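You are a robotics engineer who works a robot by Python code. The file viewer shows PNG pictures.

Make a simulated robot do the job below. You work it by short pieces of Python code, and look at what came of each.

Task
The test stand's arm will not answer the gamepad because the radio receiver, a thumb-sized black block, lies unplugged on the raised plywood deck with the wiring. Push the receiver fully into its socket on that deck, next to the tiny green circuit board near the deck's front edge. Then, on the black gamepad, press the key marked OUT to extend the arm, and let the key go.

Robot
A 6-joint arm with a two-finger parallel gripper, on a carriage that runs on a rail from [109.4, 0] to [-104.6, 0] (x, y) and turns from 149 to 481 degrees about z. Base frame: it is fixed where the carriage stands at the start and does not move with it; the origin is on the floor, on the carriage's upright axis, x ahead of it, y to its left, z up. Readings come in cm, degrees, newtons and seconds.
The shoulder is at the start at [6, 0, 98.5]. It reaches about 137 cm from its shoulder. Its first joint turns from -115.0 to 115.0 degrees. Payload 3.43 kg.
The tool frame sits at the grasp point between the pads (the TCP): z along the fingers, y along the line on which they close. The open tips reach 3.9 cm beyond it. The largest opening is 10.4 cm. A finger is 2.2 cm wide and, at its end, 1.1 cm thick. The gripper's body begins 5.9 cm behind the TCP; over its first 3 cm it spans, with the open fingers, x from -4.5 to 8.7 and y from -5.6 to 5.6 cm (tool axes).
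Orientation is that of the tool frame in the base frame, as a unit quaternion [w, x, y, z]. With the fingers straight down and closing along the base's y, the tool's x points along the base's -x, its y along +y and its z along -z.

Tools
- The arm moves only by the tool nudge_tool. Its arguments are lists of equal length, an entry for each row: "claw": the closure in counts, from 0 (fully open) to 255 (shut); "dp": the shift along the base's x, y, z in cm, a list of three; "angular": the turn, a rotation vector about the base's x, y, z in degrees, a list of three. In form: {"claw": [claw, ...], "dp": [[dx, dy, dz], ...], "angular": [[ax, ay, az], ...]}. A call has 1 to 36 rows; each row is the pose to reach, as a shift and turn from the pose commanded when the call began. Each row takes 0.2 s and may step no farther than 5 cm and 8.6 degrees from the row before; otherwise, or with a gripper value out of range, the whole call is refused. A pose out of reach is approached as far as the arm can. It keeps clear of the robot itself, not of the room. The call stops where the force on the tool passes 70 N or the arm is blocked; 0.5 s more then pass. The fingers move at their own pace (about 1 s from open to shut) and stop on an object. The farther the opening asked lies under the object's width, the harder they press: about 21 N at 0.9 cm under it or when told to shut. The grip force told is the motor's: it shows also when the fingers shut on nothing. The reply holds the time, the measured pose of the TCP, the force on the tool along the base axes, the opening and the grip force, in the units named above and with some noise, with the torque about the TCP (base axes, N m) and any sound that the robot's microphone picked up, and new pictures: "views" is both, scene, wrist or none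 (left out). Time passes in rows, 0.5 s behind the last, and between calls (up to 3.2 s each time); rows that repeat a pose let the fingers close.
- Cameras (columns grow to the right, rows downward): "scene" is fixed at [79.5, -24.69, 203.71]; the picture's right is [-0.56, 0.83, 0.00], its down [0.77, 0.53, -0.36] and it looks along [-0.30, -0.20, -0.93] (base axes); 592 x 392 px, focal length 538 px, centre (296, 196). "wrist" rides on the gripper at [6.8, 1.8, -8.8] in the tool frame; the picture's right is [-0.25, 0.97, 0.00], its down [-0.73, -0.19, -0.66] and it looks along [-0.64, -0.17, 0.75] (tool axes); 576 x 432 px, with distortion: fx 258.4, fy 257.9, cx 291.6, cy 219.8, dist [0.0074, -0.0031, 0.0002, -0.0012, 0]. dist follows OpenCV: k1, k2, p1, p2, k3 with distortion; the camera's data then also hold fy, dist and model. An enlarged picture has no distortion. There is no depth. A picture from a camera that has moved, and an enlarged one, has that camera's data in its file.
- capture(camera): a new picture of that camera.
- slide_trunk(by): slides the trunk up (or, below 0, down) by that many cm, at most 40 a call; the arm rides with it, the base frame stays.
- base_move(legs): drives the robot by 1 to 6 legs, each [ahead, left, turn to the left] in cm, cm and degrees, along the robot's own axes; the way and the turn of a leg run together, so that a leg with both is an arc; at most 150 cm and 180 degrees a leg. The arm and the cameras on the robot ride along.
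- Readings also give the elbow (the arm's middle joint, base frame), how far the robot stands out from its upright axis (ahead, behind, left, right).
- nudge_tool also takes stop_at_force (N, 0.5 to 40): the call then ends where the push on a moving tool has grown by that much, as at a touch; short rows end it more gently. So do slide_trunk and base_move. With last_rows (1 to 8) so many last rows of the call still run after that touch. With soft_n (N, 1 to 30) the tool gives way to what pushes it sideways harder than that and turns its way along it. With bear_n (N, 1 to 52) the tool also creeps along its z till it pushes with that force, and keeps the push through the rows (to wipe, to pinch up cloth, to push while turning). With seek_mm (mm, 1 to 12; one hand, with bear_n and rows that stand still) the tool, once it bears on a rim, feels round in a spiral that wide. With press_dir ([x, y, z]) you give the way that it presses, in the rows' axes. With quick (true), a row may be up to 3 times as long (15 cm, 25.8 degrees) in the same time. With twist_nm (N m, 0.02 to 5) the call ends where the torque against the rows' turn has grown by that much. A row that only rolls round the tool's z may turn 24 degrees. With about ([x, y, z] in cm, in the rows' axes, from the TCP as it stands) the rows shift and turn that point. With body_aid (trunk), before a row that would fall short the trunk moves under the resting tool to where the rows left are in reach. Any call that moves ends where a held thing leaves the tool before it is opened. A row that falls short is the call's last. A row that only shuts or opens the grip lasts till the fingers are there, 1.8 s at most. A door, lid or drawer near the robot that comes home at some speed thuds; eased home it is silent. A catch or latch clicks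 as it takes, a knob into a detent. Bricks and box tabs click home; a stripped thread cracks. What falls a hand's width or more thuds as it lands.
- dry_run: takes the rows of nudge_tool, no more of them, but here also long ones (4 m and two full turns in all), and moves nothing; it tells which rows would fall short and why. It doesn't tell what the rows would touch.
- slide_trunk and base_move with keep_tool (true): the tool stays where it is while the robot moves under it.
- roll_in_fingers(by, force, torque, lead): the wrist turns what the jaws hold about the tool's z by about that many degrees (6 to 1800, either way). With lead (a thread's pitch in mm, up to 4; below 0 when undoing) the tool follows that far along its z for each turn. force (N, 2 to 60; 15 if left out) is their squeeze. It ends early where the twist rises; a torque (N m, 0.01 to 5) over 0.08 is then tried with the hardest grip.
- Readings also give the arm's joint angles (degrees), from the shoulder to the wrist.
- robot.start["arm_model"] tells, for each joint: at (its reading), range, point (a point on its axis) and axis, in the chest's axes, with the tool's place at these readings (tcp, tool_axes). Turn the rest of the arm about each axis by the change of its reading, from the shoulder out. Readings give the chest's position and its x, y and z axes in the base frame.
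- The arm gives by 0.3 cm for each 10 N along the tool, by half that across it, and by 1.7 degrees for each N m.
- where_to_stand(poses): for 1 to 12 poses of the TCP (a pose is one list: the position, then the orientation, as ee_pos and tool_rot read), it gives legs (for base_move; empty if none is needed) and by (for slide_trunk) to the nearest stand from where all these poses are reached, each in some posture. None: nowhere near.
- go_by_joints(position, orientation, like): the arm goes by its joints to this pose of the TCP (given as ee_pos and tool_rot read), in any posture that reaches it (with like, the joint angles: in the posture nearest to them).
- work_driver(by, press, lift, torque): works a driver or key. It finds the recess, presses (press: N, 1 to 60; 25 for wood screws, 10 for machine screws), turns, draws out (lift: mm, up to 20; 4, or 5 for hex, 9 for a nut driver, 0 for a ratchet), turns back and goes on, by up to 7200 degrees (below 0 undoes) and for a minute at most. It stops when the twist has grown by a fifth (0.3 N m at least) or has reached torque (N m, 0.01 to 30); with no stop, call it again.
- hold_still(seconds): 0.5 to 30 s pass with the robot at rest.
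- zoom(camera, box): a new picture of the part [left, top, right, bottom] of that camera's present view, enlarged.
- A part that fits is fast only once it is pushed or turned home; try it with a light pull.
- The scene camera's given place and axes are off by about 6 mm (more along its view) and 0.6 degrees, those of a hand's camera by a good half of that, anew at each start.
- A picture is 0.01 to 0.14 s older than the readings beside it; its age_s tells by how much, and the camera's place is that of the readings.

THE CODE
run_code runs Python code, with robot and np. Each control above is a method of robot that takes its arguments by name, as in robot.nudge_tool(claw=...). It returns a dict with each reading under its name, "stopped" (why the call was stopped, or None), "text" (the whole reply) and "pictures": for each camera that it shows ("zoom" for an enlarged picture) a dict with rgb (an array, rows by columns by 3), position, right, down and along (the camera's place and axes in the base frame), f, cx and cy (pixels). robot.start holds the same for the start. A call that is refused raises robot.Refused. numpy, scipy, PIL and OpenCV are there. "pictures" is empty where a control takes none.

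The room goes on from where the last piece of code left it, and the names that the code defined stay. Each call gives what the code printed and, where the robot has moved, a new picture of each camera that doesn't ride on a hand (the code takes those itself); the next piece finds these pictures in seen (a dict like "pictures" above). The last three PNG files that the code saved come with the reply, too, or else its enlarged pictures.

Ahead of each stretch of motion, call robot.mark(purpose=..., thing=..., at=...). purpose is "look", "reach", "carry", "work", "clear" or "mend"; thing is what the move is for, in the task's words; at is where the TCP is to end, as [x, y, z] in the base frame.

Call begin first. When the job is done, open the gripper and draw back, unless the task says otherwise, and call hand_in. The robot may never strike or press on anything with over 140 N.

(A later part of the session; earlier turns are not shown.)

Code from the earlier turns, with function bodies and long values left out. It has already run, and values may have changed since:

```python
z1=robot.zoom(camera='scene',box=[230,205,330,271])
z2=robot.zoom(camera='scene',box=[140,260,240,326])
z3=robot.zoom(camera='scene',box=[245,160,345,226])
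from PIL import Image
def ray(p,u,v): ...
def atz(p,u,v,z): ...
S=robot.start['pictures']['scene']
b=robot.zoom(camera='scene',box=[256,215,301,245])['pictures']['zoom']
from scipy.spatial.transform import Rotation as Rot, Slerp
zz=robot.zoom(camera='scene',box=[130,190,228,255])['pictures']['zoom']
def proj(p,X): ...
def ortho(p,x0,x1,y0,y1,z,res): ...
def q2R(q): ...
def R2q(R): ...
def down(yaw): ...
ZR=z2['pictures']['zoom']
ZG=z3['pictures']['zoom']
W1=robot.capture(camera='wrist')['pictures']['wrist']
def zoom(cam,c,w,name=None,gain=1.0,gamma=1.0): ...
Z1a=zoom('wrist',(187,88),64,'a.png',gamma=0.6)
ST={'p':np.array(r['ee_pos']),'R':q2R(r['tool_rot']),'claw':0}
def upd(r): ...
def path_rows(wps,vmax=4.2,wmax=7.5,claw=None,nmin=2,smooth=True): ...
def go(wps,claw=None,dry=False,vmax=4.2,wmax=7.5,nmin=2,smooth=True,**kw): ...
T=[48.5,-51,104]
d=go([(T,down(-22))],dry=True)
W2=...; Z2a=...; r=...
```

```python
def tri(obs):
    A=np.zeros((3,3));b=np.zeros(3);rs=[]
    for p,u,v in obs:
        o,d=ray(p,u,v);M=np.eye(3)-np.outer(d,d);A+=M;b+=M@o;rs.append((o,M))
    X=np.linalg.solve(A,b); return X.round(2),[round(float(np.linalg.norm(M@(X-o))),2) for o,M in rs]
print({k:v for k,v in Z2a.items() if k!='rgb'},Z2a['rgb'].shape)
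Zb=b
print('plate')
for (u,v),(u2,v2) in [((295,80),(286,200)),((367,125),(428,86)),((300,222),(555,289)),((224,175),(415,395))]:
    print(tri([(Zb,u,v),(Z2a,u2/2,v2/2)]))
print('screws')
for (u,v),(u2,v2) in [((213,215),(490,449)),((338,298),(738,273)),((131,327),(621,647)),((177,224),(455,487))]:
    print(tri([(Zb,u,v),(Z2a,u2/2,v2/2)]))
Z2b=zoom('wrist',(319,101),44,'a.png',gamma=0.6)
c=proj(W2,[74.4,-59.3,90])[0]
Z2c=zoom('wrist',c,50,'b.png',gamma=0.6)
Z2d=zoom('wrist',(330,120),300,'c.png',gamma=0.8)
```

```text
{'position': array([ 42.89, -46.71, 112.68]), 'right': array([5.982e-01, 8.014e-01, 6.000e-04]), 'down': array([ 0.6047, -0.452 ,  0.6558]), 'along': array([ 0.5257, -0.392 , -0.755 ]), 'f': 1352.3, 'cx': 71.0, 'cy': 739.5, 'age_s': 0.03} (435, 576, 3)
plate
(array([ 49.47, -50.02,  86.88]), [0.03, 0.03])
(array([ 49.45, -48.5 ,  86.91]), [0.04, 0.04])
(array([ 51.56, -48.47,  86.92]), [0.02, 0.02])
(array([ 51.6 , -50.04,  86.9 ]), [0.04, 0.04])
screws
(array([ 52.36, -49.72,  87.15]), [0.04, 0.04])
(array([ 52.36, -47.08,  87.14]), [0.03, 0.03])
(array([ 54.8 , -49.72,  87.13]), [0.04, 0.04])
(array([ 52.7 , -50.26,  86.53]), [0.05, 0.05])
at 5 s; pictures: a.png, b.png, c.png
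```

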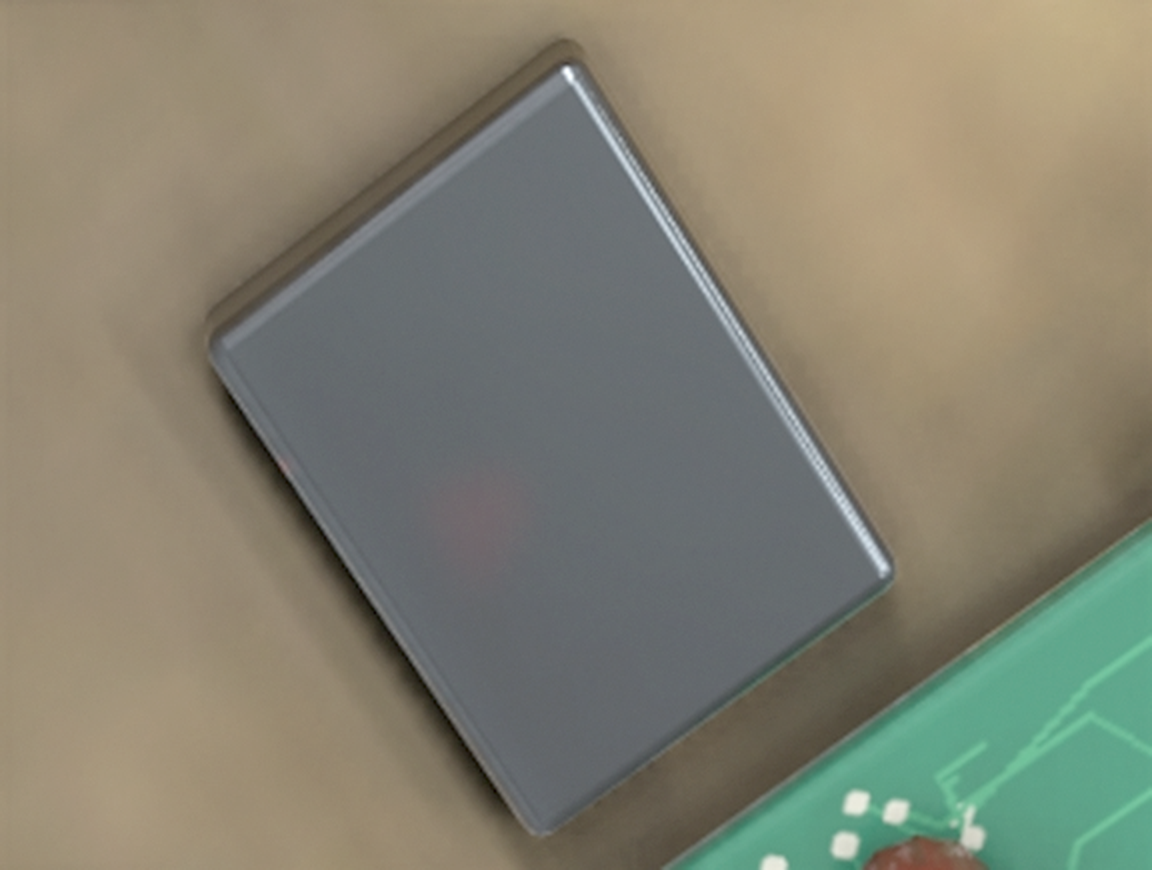

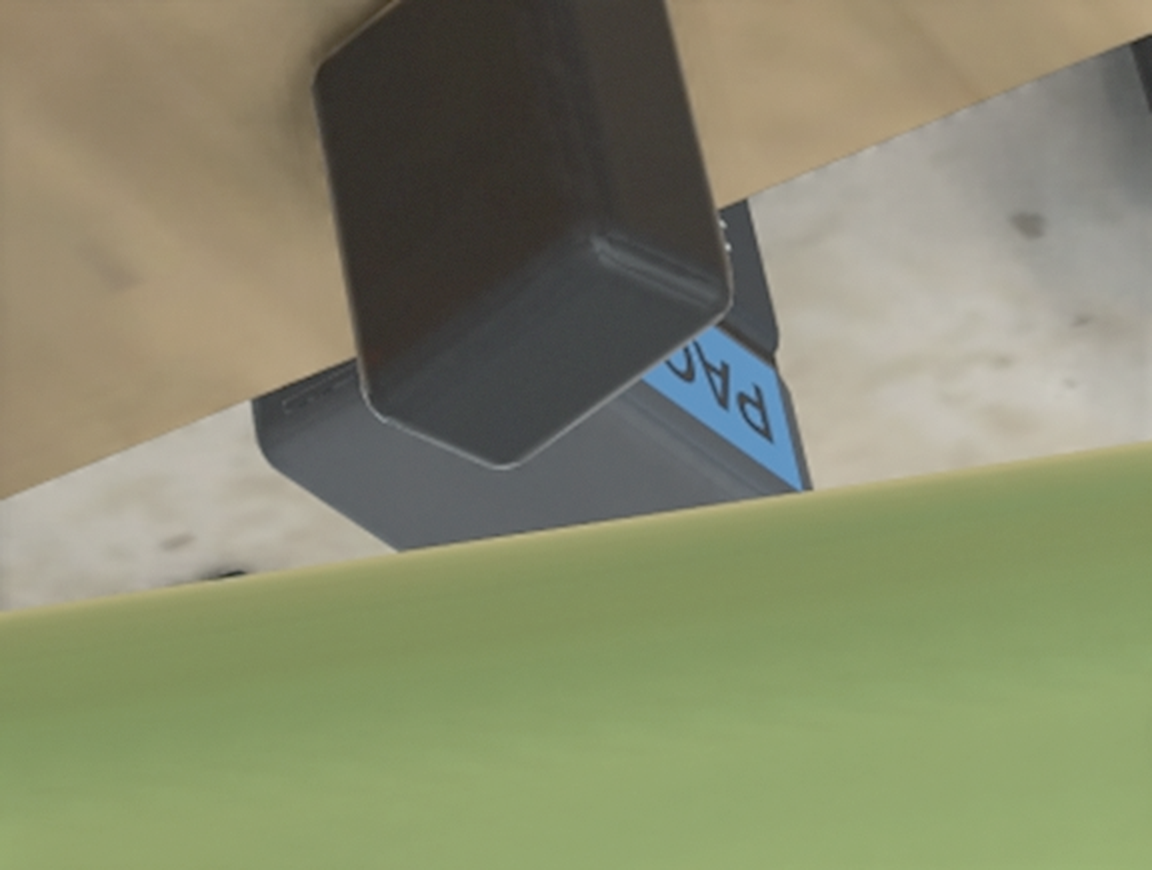

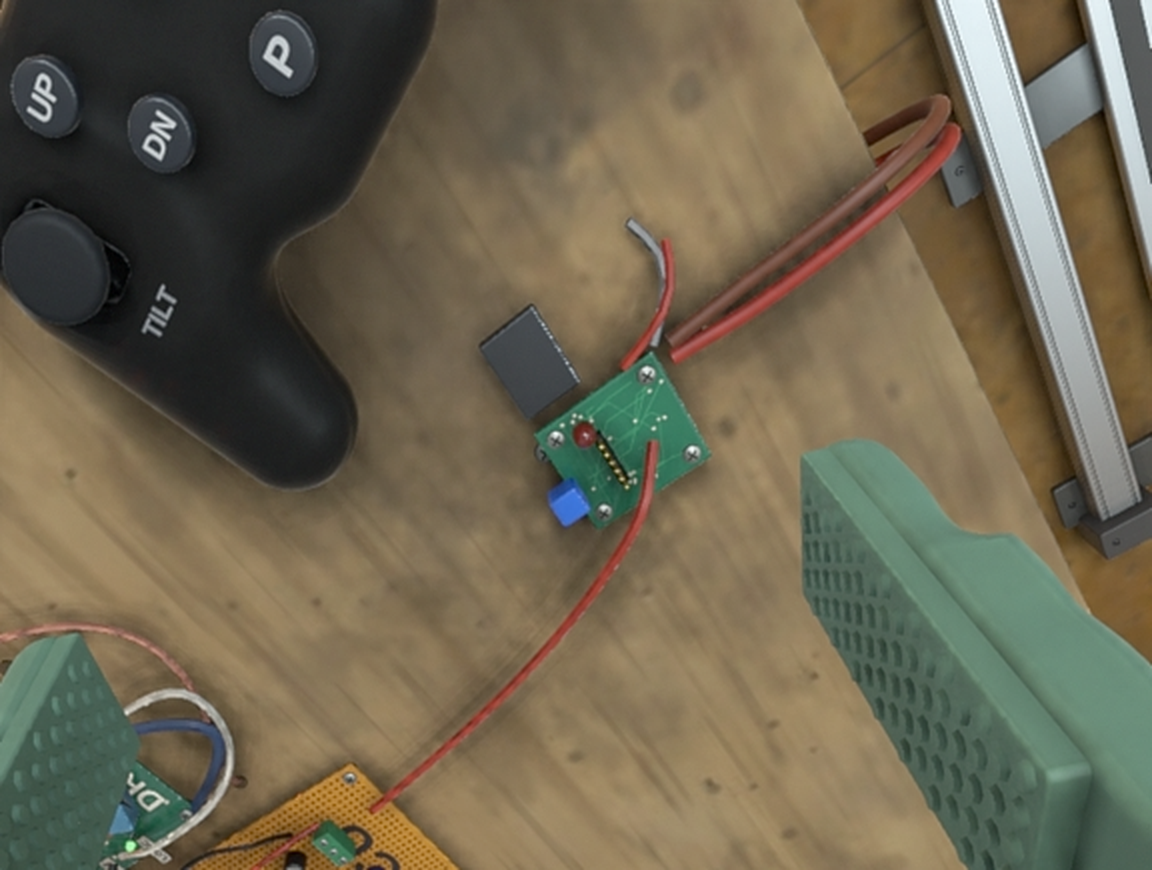

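```python
Z2c=zoom('wrist',(348,274),50,'a.png',gamma=0.6)
Z2e=zoom('wrist',(340,245),130,'b.png',gamma=0.9)
Image.fromarray(ZR['rgb']).resize((1184,784),Image.LANCZOS).save('c.png')
print(Z1a['rgb'].shape,Z2c['rgb'].shape)
```

```text
(435, 576, 3) (435, 576, 3)
at 5 s; pictures: a.png, b.png, c.png
```

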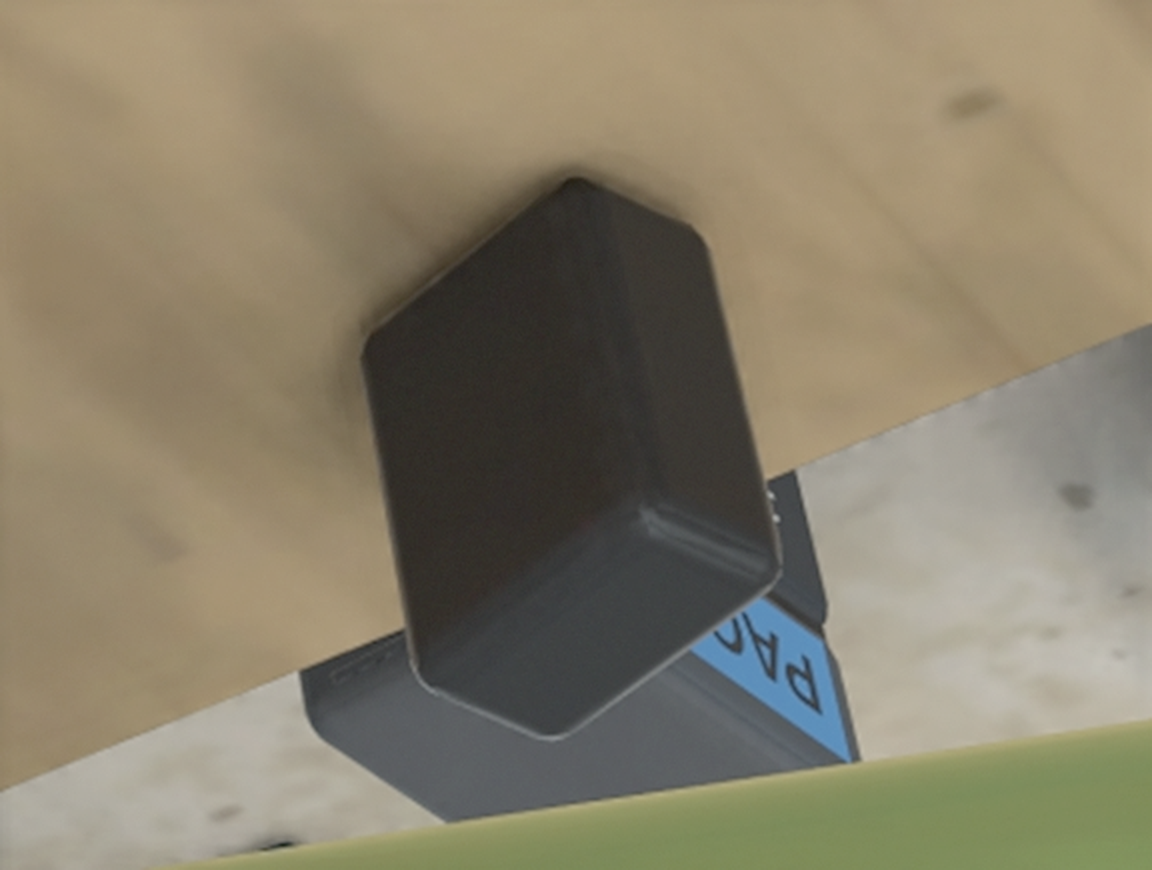

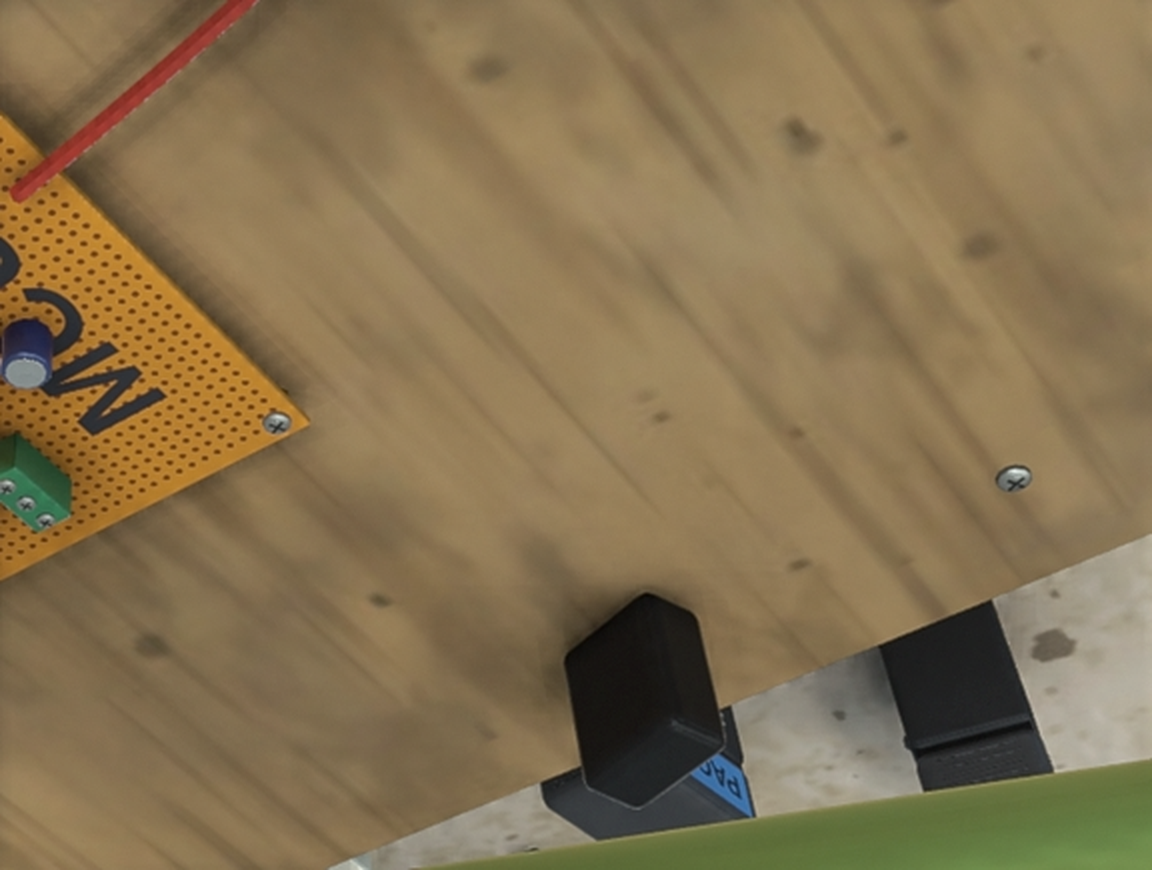

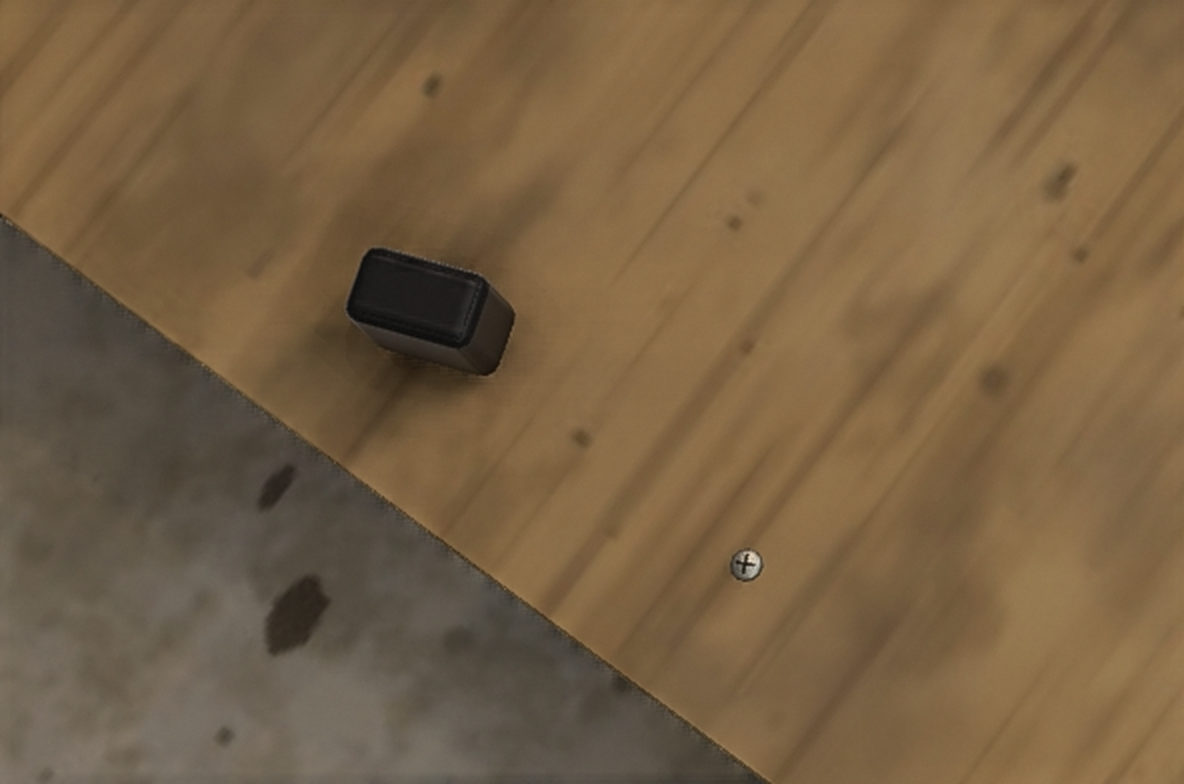

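```python
from scipy.optimize import least_squares
from scipy.spatial import ConvexHull
sph=np.array([[np.cos(a)*np.cos(e),np.sin(a)*np.cos(e),np.sin(e)] for a in np.linspace(0,2*np.pi,24,endpoint=False) for e in np.linspace(-np.pi/2,np.pi/2,13)])
def rbox(c,R,L,W,H,rr):
    cs=np.array([[sx*(L/2-rr),sy*(W/2-rr),sz*(H/2-rr)] for sx in(-1,1) for sy in(-1,1) for sz in(-1,1)])
    return R.apply((cs[:,None]+rr*sph[None]).reshape(-1,3))+c
def sil_res(p,X,pts):
    h=ConvexHull(proj(p,X)); E=h.equations
    return (np.asarray(pts)@E[:,:2].T+E[:,2]).max(1)
s1=np.array([(388,310),(398,460),(411,600),(460,657),(580,680),(650,644),(720,577),(736,520),(728,260),(670,187),(570,166),(510,188),(440,240)])/2
s2=np.array([(400,313),(540,200),(610,191),(680,221),(716,280),(762,470),(740,605),(600,712),(500,724),(450,700),(402,620),(370,400)])/2
s3=np.array([(352,283),(362,260),(400,251),(460,267),(500,295),(512,332),(502,360),(460,370),(400,354),(365,334)])/2
def f(x,use):
    X=rbox(x[:3],Rot.from_euler('z',x[3],degrees=True),*x[4:8])
    res=[sil_res(Z1a,X,s1),sil_res(Z2c,X,s2)]
    X3=X+np.array([x[8],x[9],0])
    res.append(sil_res(ZR,X3,s3)); res.append(x[8:10]*0.01)
    return np.concatenate(res)
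o=least_squares(f,[74.4,-60,88,111,2,1.2,2.4,0.2,0,0],args=(0,),diff_step=None,x_scale=[1,1,1,30,1,1,1,1,1,1])
print(o.x.round(3),np.abs(o.fun).max(), 'bottom',o.x[2]-o.x[6]/2)
print('deck screw',tri([(W1,425/2-.25,44/2-.25),(Z2e,1014/2,479/2)]),tri([(ZR,746/2,564/2),(Z2e,1014/2,479/2)]))
print('MCU screw',tri([(W1,216/2-.25,110/2-.25),(Z2e,276/2,424/2)]),tri([(zz,400,366),(Z2e,276/2,424/2)]))
print('spot',tri([(ZR,580/2,438/2),(Z2e,798/2,565/2)]))
```

```text
[ 7.39320e+01 -5.93020e+01  8.83830e+01  1.09509e+02  1.41900e+00
  4.44000e-01  2.05400e+00 -2.21000e-01  4.48000e-01 -1.05000e-01] 9.967942939179977 bottom 87.35592172016499
deck screw (array([ 74.14, -52.21,  86.96]), [0.14, 0.14]) (array([ 74.68, -52.23,  86.51]), [0.07, 0.07])
MCU screw (array([ 65.32, -60.94,  87.42]), [0.07, 0.07]) (array([ 65.6 , -61.12,  87.08]), [0.07, 0.07])
spot (array([ 74.58, -56.18,  86.46]), [0.08, 0.08])
at 5 s; pictures: none, as the robot has not moved
```

```python
def f(x):
    X=rbox(x[:3],Rot.from_euler('z',x[3],degrees=True),*x[4:8])
    return np.concatenate([sil_res(Z1a,X,s1),sil_res(Z2c,X+np.array([x[10],x[11],0]),s2),sil_res(ZR,X+np.array([x[8],x[9],0]),s3),x[8:12]*0.1,[(x[2]-x[6]/2-86.7)*10]])
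lb=[-1e3]*4+[1,0.6,1,0.05]+[-2]*4; ub=[1e3]*4+[4,3,5,0.4]+[2]*4
o=least_squares(f,[74.0,-59.5,88,110,2,1.2,2.4,0.2,0,0,0,0],bounds=(lb,ub),x_scale=[1,1,1,30]+[1]*8)
print(o.x.round(3),np.abs(o.fun).max(), 'bottom',o.x[2]-o.x[6]/2); print(o.fun.round(1))
REC=o.x.copy()
# plate
sp=np.array([(260,272),(400,162),(520,68),(640,160),(760,356),(870,535),(800,652),(620,782),(480,760),(350,568),(240,405)])/2
sq=np.array([(235,155),(280,95),(310,86),(355,115),(360,142),(310,213),(280,218),(235,187)])
def g(x):
    X=rbox(x[:3],Rot.from_euler('z',x[3],degrees=True),*x[4:8])
    return np.concatenate([sil_res(Z2b,X,sp),sil_res(Zb,X+np.array([x[8],x[9],0]),sq)*0.5,x[8:10]*0.1,[(x[2]-x[6]/2-86.7)*10,(x[7]-0.06)*30]])
o=least_squares(g,[50.5,-49.2,86.9,0,2.2,1.6,0.4,0.06,0,0],x_scale=[1,1,1,30]+[1]*6)
print(o.x.round(3),o.fun.round(1))
```

```text
[ 7.38690e+01 -5.95040e+01  8.82130e+01  1.09414e+02  2.40500e+00
  1.39000e+00  3.00100e+00  3.51000e-01  5.03000e-01  4.30000e-02
  2.34000e-01  2.46000e-01] 2.5771968086795596 bottom 86.71260502792998
[-0.   1.   0.3 -1.3 -2.6 -1.   1.5 -1.5 -0.7  0.2 -0.1 -1.9 -1.8 -0.6
  0.  -0.2  1.5  0.6  1.7 -1.8  0.8  1.6  0.5  2.3 -0.5  1.   0.3  1.2
  1.3  0.3  1.   0.8  0.7  0.8  1.3  0.1  0.   0.   0.   0.1]
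[ 5.0432e+01 -4.9221e+01  8.6998e+01  1.2500e-01  2.0990e+00  1.5290e+00
  6.4300e-01  5.8000e-02  1.4900e-01 -4.1000e-02] [-0.2 -0.   0.1  0.4 -0.5 -0.   0.1 -0.3 -0.3  0.   0.2  0.6  0.1  0.3
  0.5  0.   0.6  0.7  0.1  0.  -0.  -0.2 -0. ]
at 5 s; pictures: none, as the robot has not moved
```

```python
Image.fromarray(S['rgb'][115:215,260:380]).resize((1200,1000),Image.LANCZOS).save('a.png')
_=zoom('scene',(300,215),130,'b.png')
_=zoom('wrist',(140,105),280,'c.png')
```

```text
at 5 s; pictures: a.png, b.png, c.png
```

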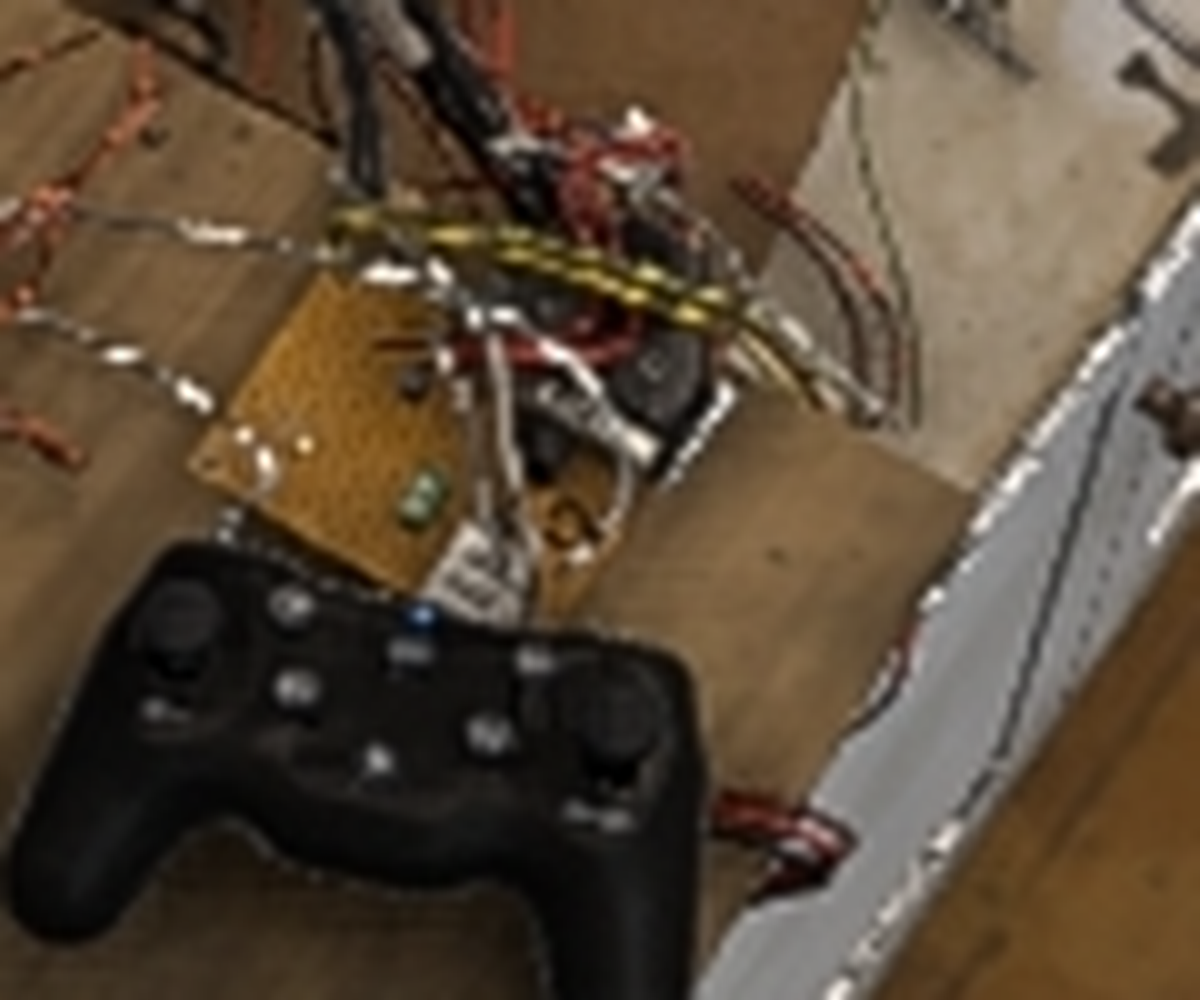

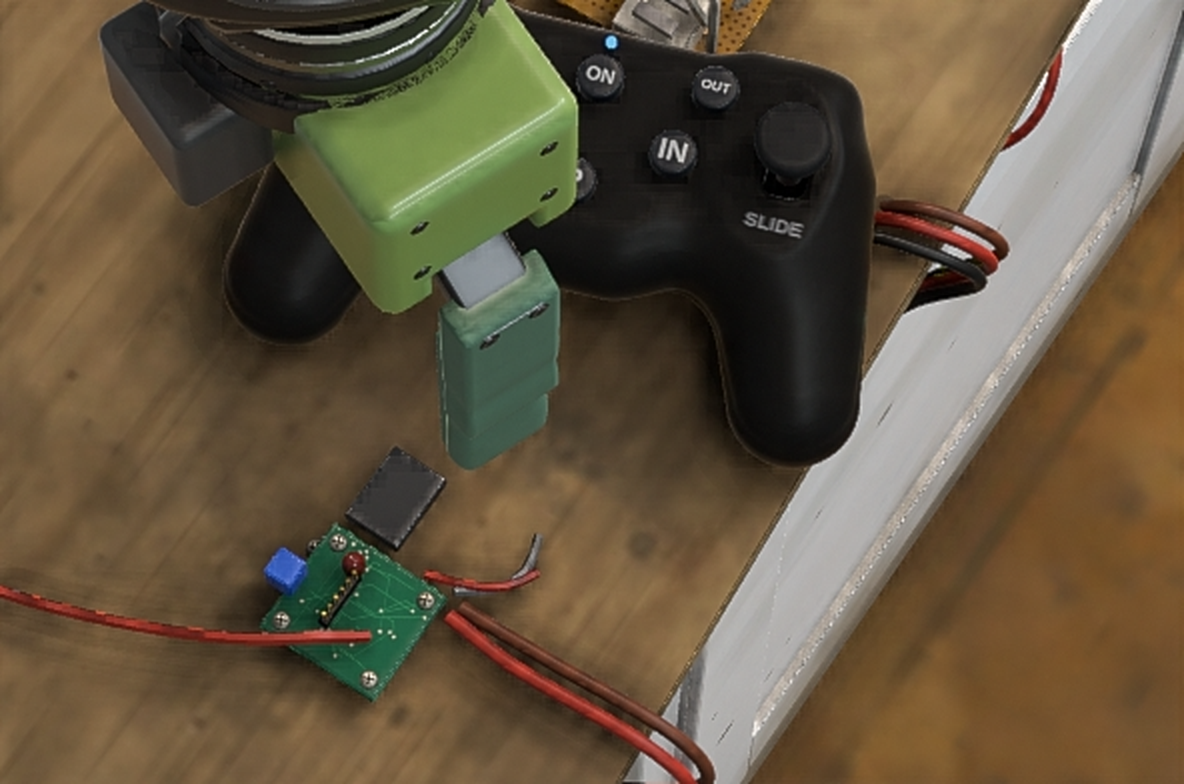

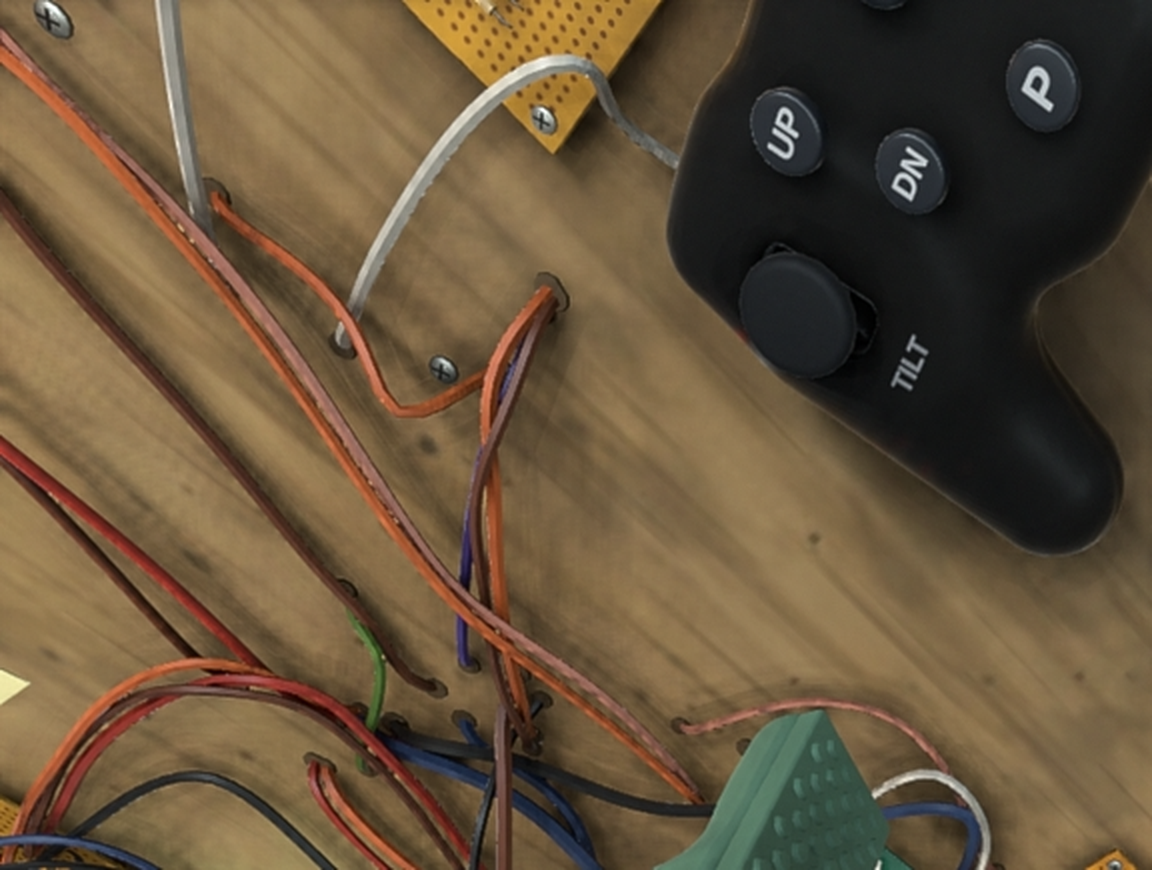

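```python
Z2g=zoom('wrist',(230,45),120)   # gamepad keys
Z2h=zoom('wrist',(140,105),280)
Z2m=zoom('wrist',(270,240),120)  # MCU board
SZ2=zoom('scene',(285,222),98)
POSE2=(ST['p'].copy(),ST['R'])
POSE1=(np.array([83.73,-52.29,112.6]),q2R([0.0,0.379,0.925,0.001]))
T=[73.9,-59.5,98.0]
wp=[(T,down(-70.6))]
d=go(wp,claw=155,dry=True); print(d)
if 'every row' in d:
    robot.mark(purpose='reach',thing='radio receiver',at=[73.9,-59.5,92.0])
    r=go(wp,claw=155,views='wrist')
    W3=r['pictures']['wrist']; POSE3=(ST['p'].copy(),ST['R'])
    Image.fromarray(W3['rgb']).resize((1152,864),Image.LANCZOS).save('w3.png')
    c=proj(W3,[73.9,-59.5,88.2])[0]; print(c)
    Z3a=zoom('wrist',c,100,'a.png',gamma=0.7)
    Z3b=zoom('wrist',(288,150),300,'b.png')
```

```text
every row is in reach
time_s: 7.1
ee_pos: [73.8, -59.57, 98.1]
tool_rot: [-0.001, 0.577, 0.817, -0.003]
force: [-0.7, 0.4, -0.8]
moment: [0.0, 0.0, 0.03]
grip_width: 4.09
grasp_force: 0.0
joint angles: [-6.1, 43.2, 0.0, 86.8, -0.5, 50.0, 32.3]
elbow: [43.9, -35.63, 145.51]
joints allow a turn about the tool's z of: [140.0, -200.0]
trunk travel left (down, up): [-60.0, 39.0]
robot x, y, heading: [0.06, 0.11, -44.5]
stands out: [103.8, 100.5, 102.4, 99.1]
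chest position: [0.07, 0.03, 98.49]
chest axes: [[0.713, -0.7012, 0.0002], [0.7012, 0.713, 0.0], [-0.0001, 0.0001, 1.0]]
[293.10808814 124.87175556]
at 7 s; pictures: scene, w3.png, a.png, b.png
```

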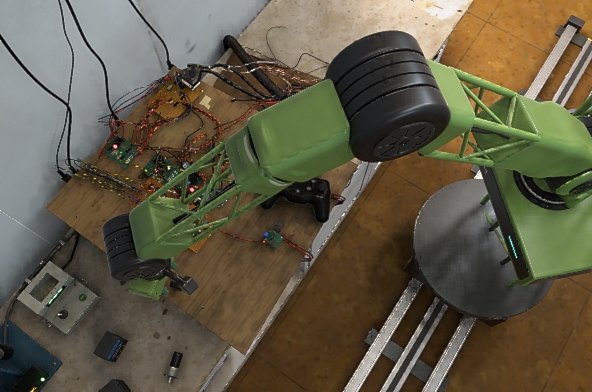

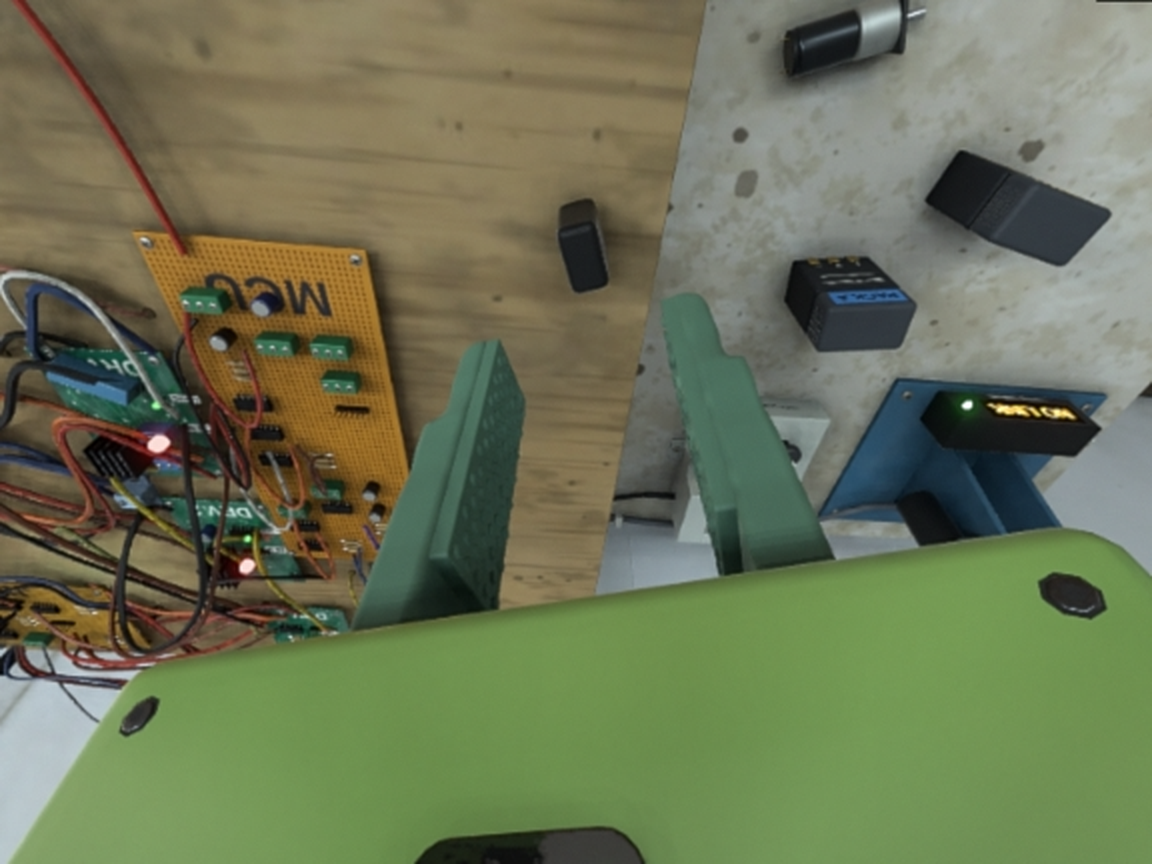

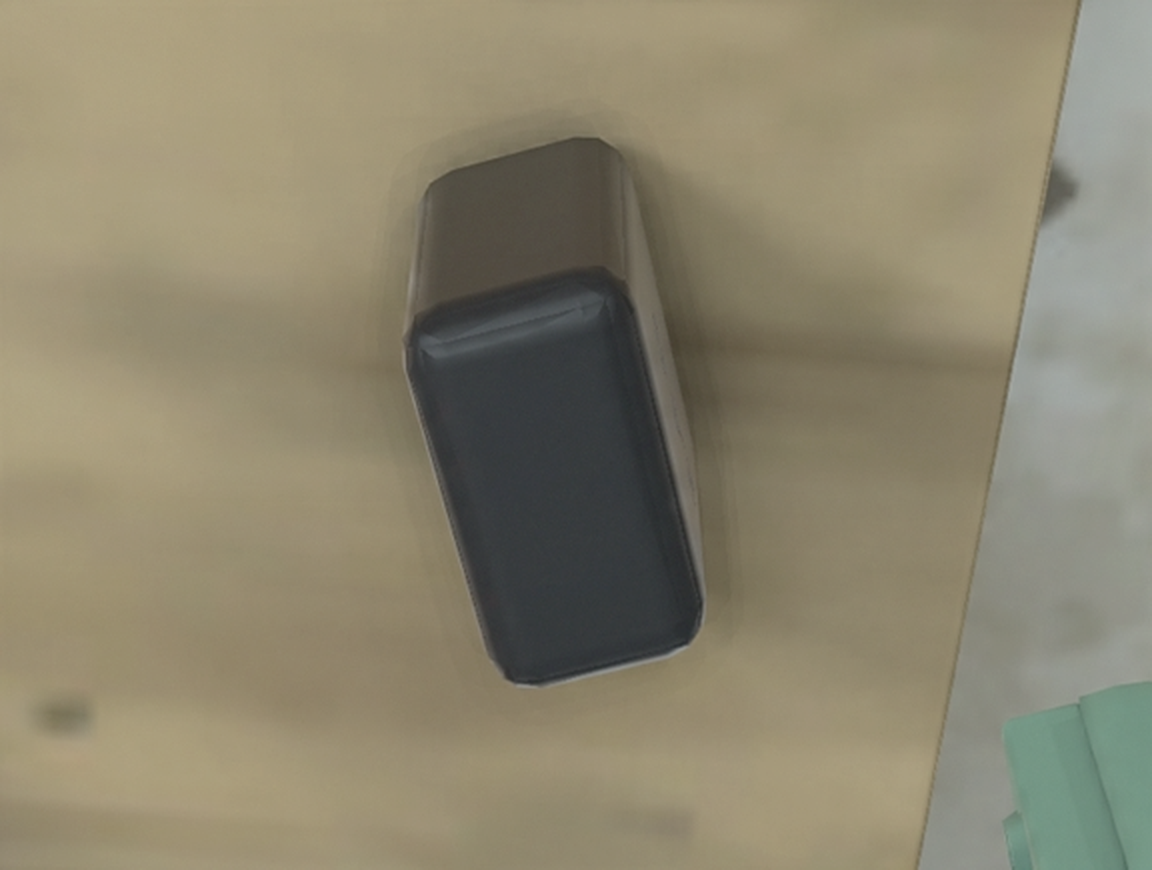

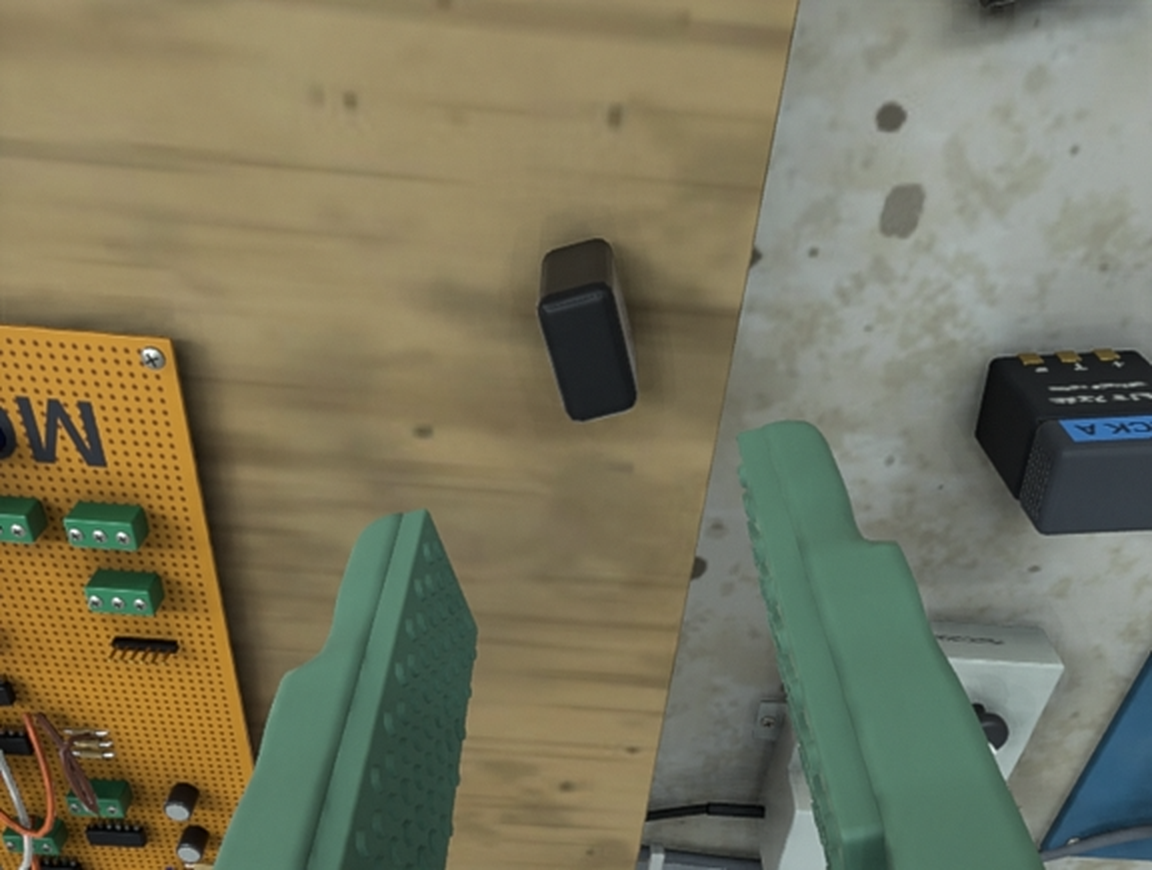

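```python
def camR(p):
    M=np.array([p['right'],p['down'],p['along']]).T; U,_,Vt=np.linalg.svd(M); return U@Vt
def corr(p,c,n=None):
    M=camR(p); q=dict(p); pos=np.array(p['position'])+M@c[:3]; M2=M@Rot.from_rotvec(np.radians(c[3:6])).as_matrix()
    if n is not None: pos=pos+n[:3]; M2=Rot.from_rotvec(np.radians(n[3:6])).as_matrix()@M2
    q['position']=pos; q['right'],q['down'],q['along']=M2.T; return q
# (picture, view id (0=scene), u, v)
F={
'A':[(W1,1,108,55),(Z2e,2,138,212),(Z3b,3,76,178.5),(zz,0,400,366)],
'B':[(W1,1,24,10),(Z2d,2,174.5,389),(W3,3,73,121),(zz,0,528,200)],
'C':[(W1,1,212.5,22),(Z2e,2,507,239.5),(ZR,0,373,282)],
'D':[(ZR,0,290,219),(Z2e,2,399,282.5),(Z3b,3,307.5,58)],
'E':[(ZR,0,367,111),(Z2e,2,330.5,208.5),(Z3b,3,175,50)],
'F':[(ZR,0,216,42.5),(Z2e,2,190,300),(Z3b,3,211.5,215.5),(Z1a,1,14,255.5),(Z3a,3,31,357.5)],
'g1':[(Zb,0,213,215),(Z2a,2,245,224.5)],'g2':[(Zb,0,338,298),(Z2a,2,369,136.5)],'g3':[(Zb,0,131,327),(Z2a,2,310.5,323.5)],
'UP':[(ZG,0,262,93),(Z2h,2,392,66)],'DN':[(ZG,0,264,142),(Z2h,2,455,86)],'P':[(ZG,0,313,187),(Z2h,2,520.5,43)],
}
names=list(F); X0=np.array([tri([(p,u,v) for p,_,u,v in F[k]])[0] for k in names])
s4=np.array([(416,250),(500,156),(560,142),(655,295),(690,510),(620,667),(560,680),(470,595),(425,440)])/2
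tips=[(Z3b,POSE3,[1.1,-4.09/2,3.9],(427/2,510/2)),(Z3b,POSE3,[-1.1,-4.09/2,3.9],(477/2,630/2)),(Z3b,POSE3,[1.1,4.09/2,3.9],(737/2,436/2)),
      (W2,POSE2,[1.1,-5.2,3.9],(402/2,345/2)),(W2,POSE2,[-1.1,-5.2,3.9],(432/2,398/2)),(W2,POSE2,[1.1,5.2,3.9],(778/2,251/2)),(W2,POSE2,[-1.1,5.2,3.9],(779/2,320/2))]
for p,(pp,RR),t,uv in tips: print(proj(p,pp+RR.apply(t)).round(1),uv)
NV=3
def unpack(x):
    return x[:6],x[6:12],x[12:12+6*NV].reshape(NV,6),x[12+6*NV:20+6*NV],x[20+6*NV:].reshape(-1,3)
def cp(p,vid,cw,cs,ns): return corr(p,cs) if vid==0 else corr(p,cw,ns[vid-1])
def ba(x,tw=1.0):
    cw,cs,ns,rc,X=unpack(x); res=[cw[:3]/0.3,cw[3:]/0.35,cs[:3]/0.6,cs[3:]/0.6,(ns[:,:3]/0.04).ravel(),(ns[:,3:]/0.08).ravel()]
    for k,Xi in zip(names,X):
        for p,vid,u,v in F[k]:
            sg=0.6 if p['f']<300 else (1.2 if p['f']<1500 else 2)
            res.append((proj(cp(p,vid,cw,cs,ns),Xi)[0]-[u,v])/sg)
    B=rbox(rc[:3],Rot.from_euler('z',rc[3],degrees=True),*rc[4:8])
    for p,vid,s in [(Z1a,1,s1),(Z2c,2,s2),(ZR,0,s3),(Z3a,3,s4)]: res.append(sil_res(cp(p,vid,cw,cs,ns),B,s)/1.2)
    res.append([(rc[7]-0.28)/0.05])
    zs=np.array([X[names.index(k),2] for k in 'DEF']); res.append((zs-zs.mean())/0.01)
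    for p,(pp,RR),t,uv in tips: res.append(tw*(proj(corr(p,cw),pp+RR.apply(t))[0]-uv)/(p['f']/14*0.12))
    return np.concatenate(res)
for tw in (0,1):
    o=least_squares(ba,np.r_[np.zeros(12+6*NV),REC[:8],X0.ravel()],args=(tw,))
    cw,cs,ns,rc,X=unpack(o.x); print('cost',o.cost,len(o.fun),'cw',cw.round(2),'cs',cs.round(2)); print('rec',rc.round(3),'bottom',rc[2]-rc[6]/2)
    print({k:x.round(2).tolist() for k,x in zip(names,X)})
    C=np.linalg.inv(o.jac.T@o.jac); print('sd',np.sqrt(np.diag(C))[[0,1,2,3,4,5,30,31,32,33]].round(2))
```

```text
[[211.5 234.5]] (213.5, 255.0)
[[237.3 297.6]] (238.5, 315.0)
[[356.8 198.9]] (368.5, 218.0)
[[196. 171.]] (201.0, 172.5)
[[213.6 201.3]] (216.0, 199.0)
[[386.8 124.2]] (389.0, 125.5)
[[387.5 162.8]] (389.5, 160.0)
cost 20.36249685638131 160 cw [ 0.09  0.19 -0.24  0.35 -0.25  0.17] cs [-0.12  0.22  1.26  0.17  0.17  0.11]
rec [ 73.772 -59.254  88.392 108.947   2.387   1.363   2.978   0.313] bottom 86.90312930270072
{'A': [65.12, -60.86, 87.49], 'B': [57.39, -60.85, 87.48], 'C': [74.07, -52.13, 86.95], 'D': [73.99, -56.02, 86.87], 'E': [69.3, -56.14, 86.87], 'F': [70.41, -62.32, 86.87], 'g1': [52.11, -49.56, 87.63], 'g2': [52.12, -46.96, 87.62], 'g3': [54.52, -49.57, 87.61], 'UP': [40.24, -53.0, 91.81], 'DN': [41.82, -51.8, 91.74], 'P': [42.29, -49.31, 91.72]}
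sd [0.15 0.22 0.22 0.16 0.19 0.15 0.12 0.13 0.3  0.37]
cost 44.89481297472794 160 cw [-0.11 -0.08 -0.08  0.42 -0.09  0.13] cs [-0.13  0.19  1.58  0.19  0.22 -0.06]
rec [ 73.603 -59.202  88.073 109.069   2.393   1.367   2.982   0.321] bottom 86.58144576213263
{'A': [64.96, -60.83, 87.17], 'B': [57.23, -60.83, 87.15], 'C': [73.88, -52.08, 86.64], 'D': [73.81, -55.96, 86.55], 'E': [69.13, -56.1, 86.55], 'F': [70.25, -62.27, 86.55], 'g1': [51.92, -49.57, 87.34], 'g2': [51.93, -46.97, 87.34], 'g3': [54.33, -49.57, 87.32], 'UP': [40.07, -53.03, 91.56], 'DN': [41.65, -51.84, 91.47], 'P': [42.11, -49.35, 91.45]}
sd [0.07 0.07 0.12 0.15 0.16 0.14 0.06 0.08 0.14 0.36]
at 7 s; pictures: none, as the robot has not moved
```

```python
tips3=tips[:3]; tips=tips[3:]
o=least_squares(ba,o.x,args=(1,))
cw,cs,ns,rc,X=unpack(o.x); print('cost',o.cost,len(o.fun),'cw',cw.round(2),'cs',cs.round(2)); print('rec',rc.round(3),'bottom',rc[2]-rc[6]/2)
print({k:x.round(2).tolist() for k,x in zip(names,X)})
def tool_at_x(p,pose,u,v,x):
    o_,d=ray(corr(p,cw),u,v); o_=pose[1].inv().apply(o_-pose[0]); d=pose[1].inv().apply(d)
    return (o_+d*(x-o_[0])/d[0]).round(2)
for p,pose,t,uv in tips+tips3: print(t,tool_at_x(p,pose,*uv,t[0]))
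Z3c=zoom('wrist',(290,215),190,'a.png')
_=zoom('scene',(155,280),98,'b.png')
```

```text
cost 23.23587486854916 154 cw [-0.09  0.18 -0.2   0.43 -0.18  0.13] cs [-0.16  0.17  1.49  0.22  0.18  0.01]
rec [ 73.624 -59.302  88.358 109.031   2.39    1.365   2.977   0.319] bottom 86.86926745128464
{'A': [64.99, -60.91, 87.47], 'B': [57.27, -60.91, 87.47], 'C': [73.91, -52.19, 86.92], 'D': [73.83, -56.06, 86.84], 'E': [69.16, -56.19, 86.84], 'F': [70.27, -62.36, 86.84], 'g1': [51.98, -49.66, 87.64], 'g2': [51.99, -47.06, 87.64], 'g3': [54.39, -49.67, 87.62], 'UP': [40.16, -53.1, 91.87], 'DN': [41.73, -51.9, 91.78], 'P': [42.19, -49.42, 91.76]}
[1.1, -5.2, 3.9] [ 1.1  -5.04  3.63]
[-1.1, -5.2, 3.9] [-1.1  -5.31  4.12]
[1.1, 5.2, 3.9] [1.1  5.21 3.67]
[-1.1, 5.2, 3.9] [-1.1   5.31  4.09]
[1.1, -2.045, 3.9] [ 1.1  -2.    2.69]
[-1.1, -2.045, 3.9] [-1.1  -2.09  2.94]
[1.1, 2.045, 3.9] [1.1  2.13 2.67]
at 7 s; pictures: a.png, b.png
```

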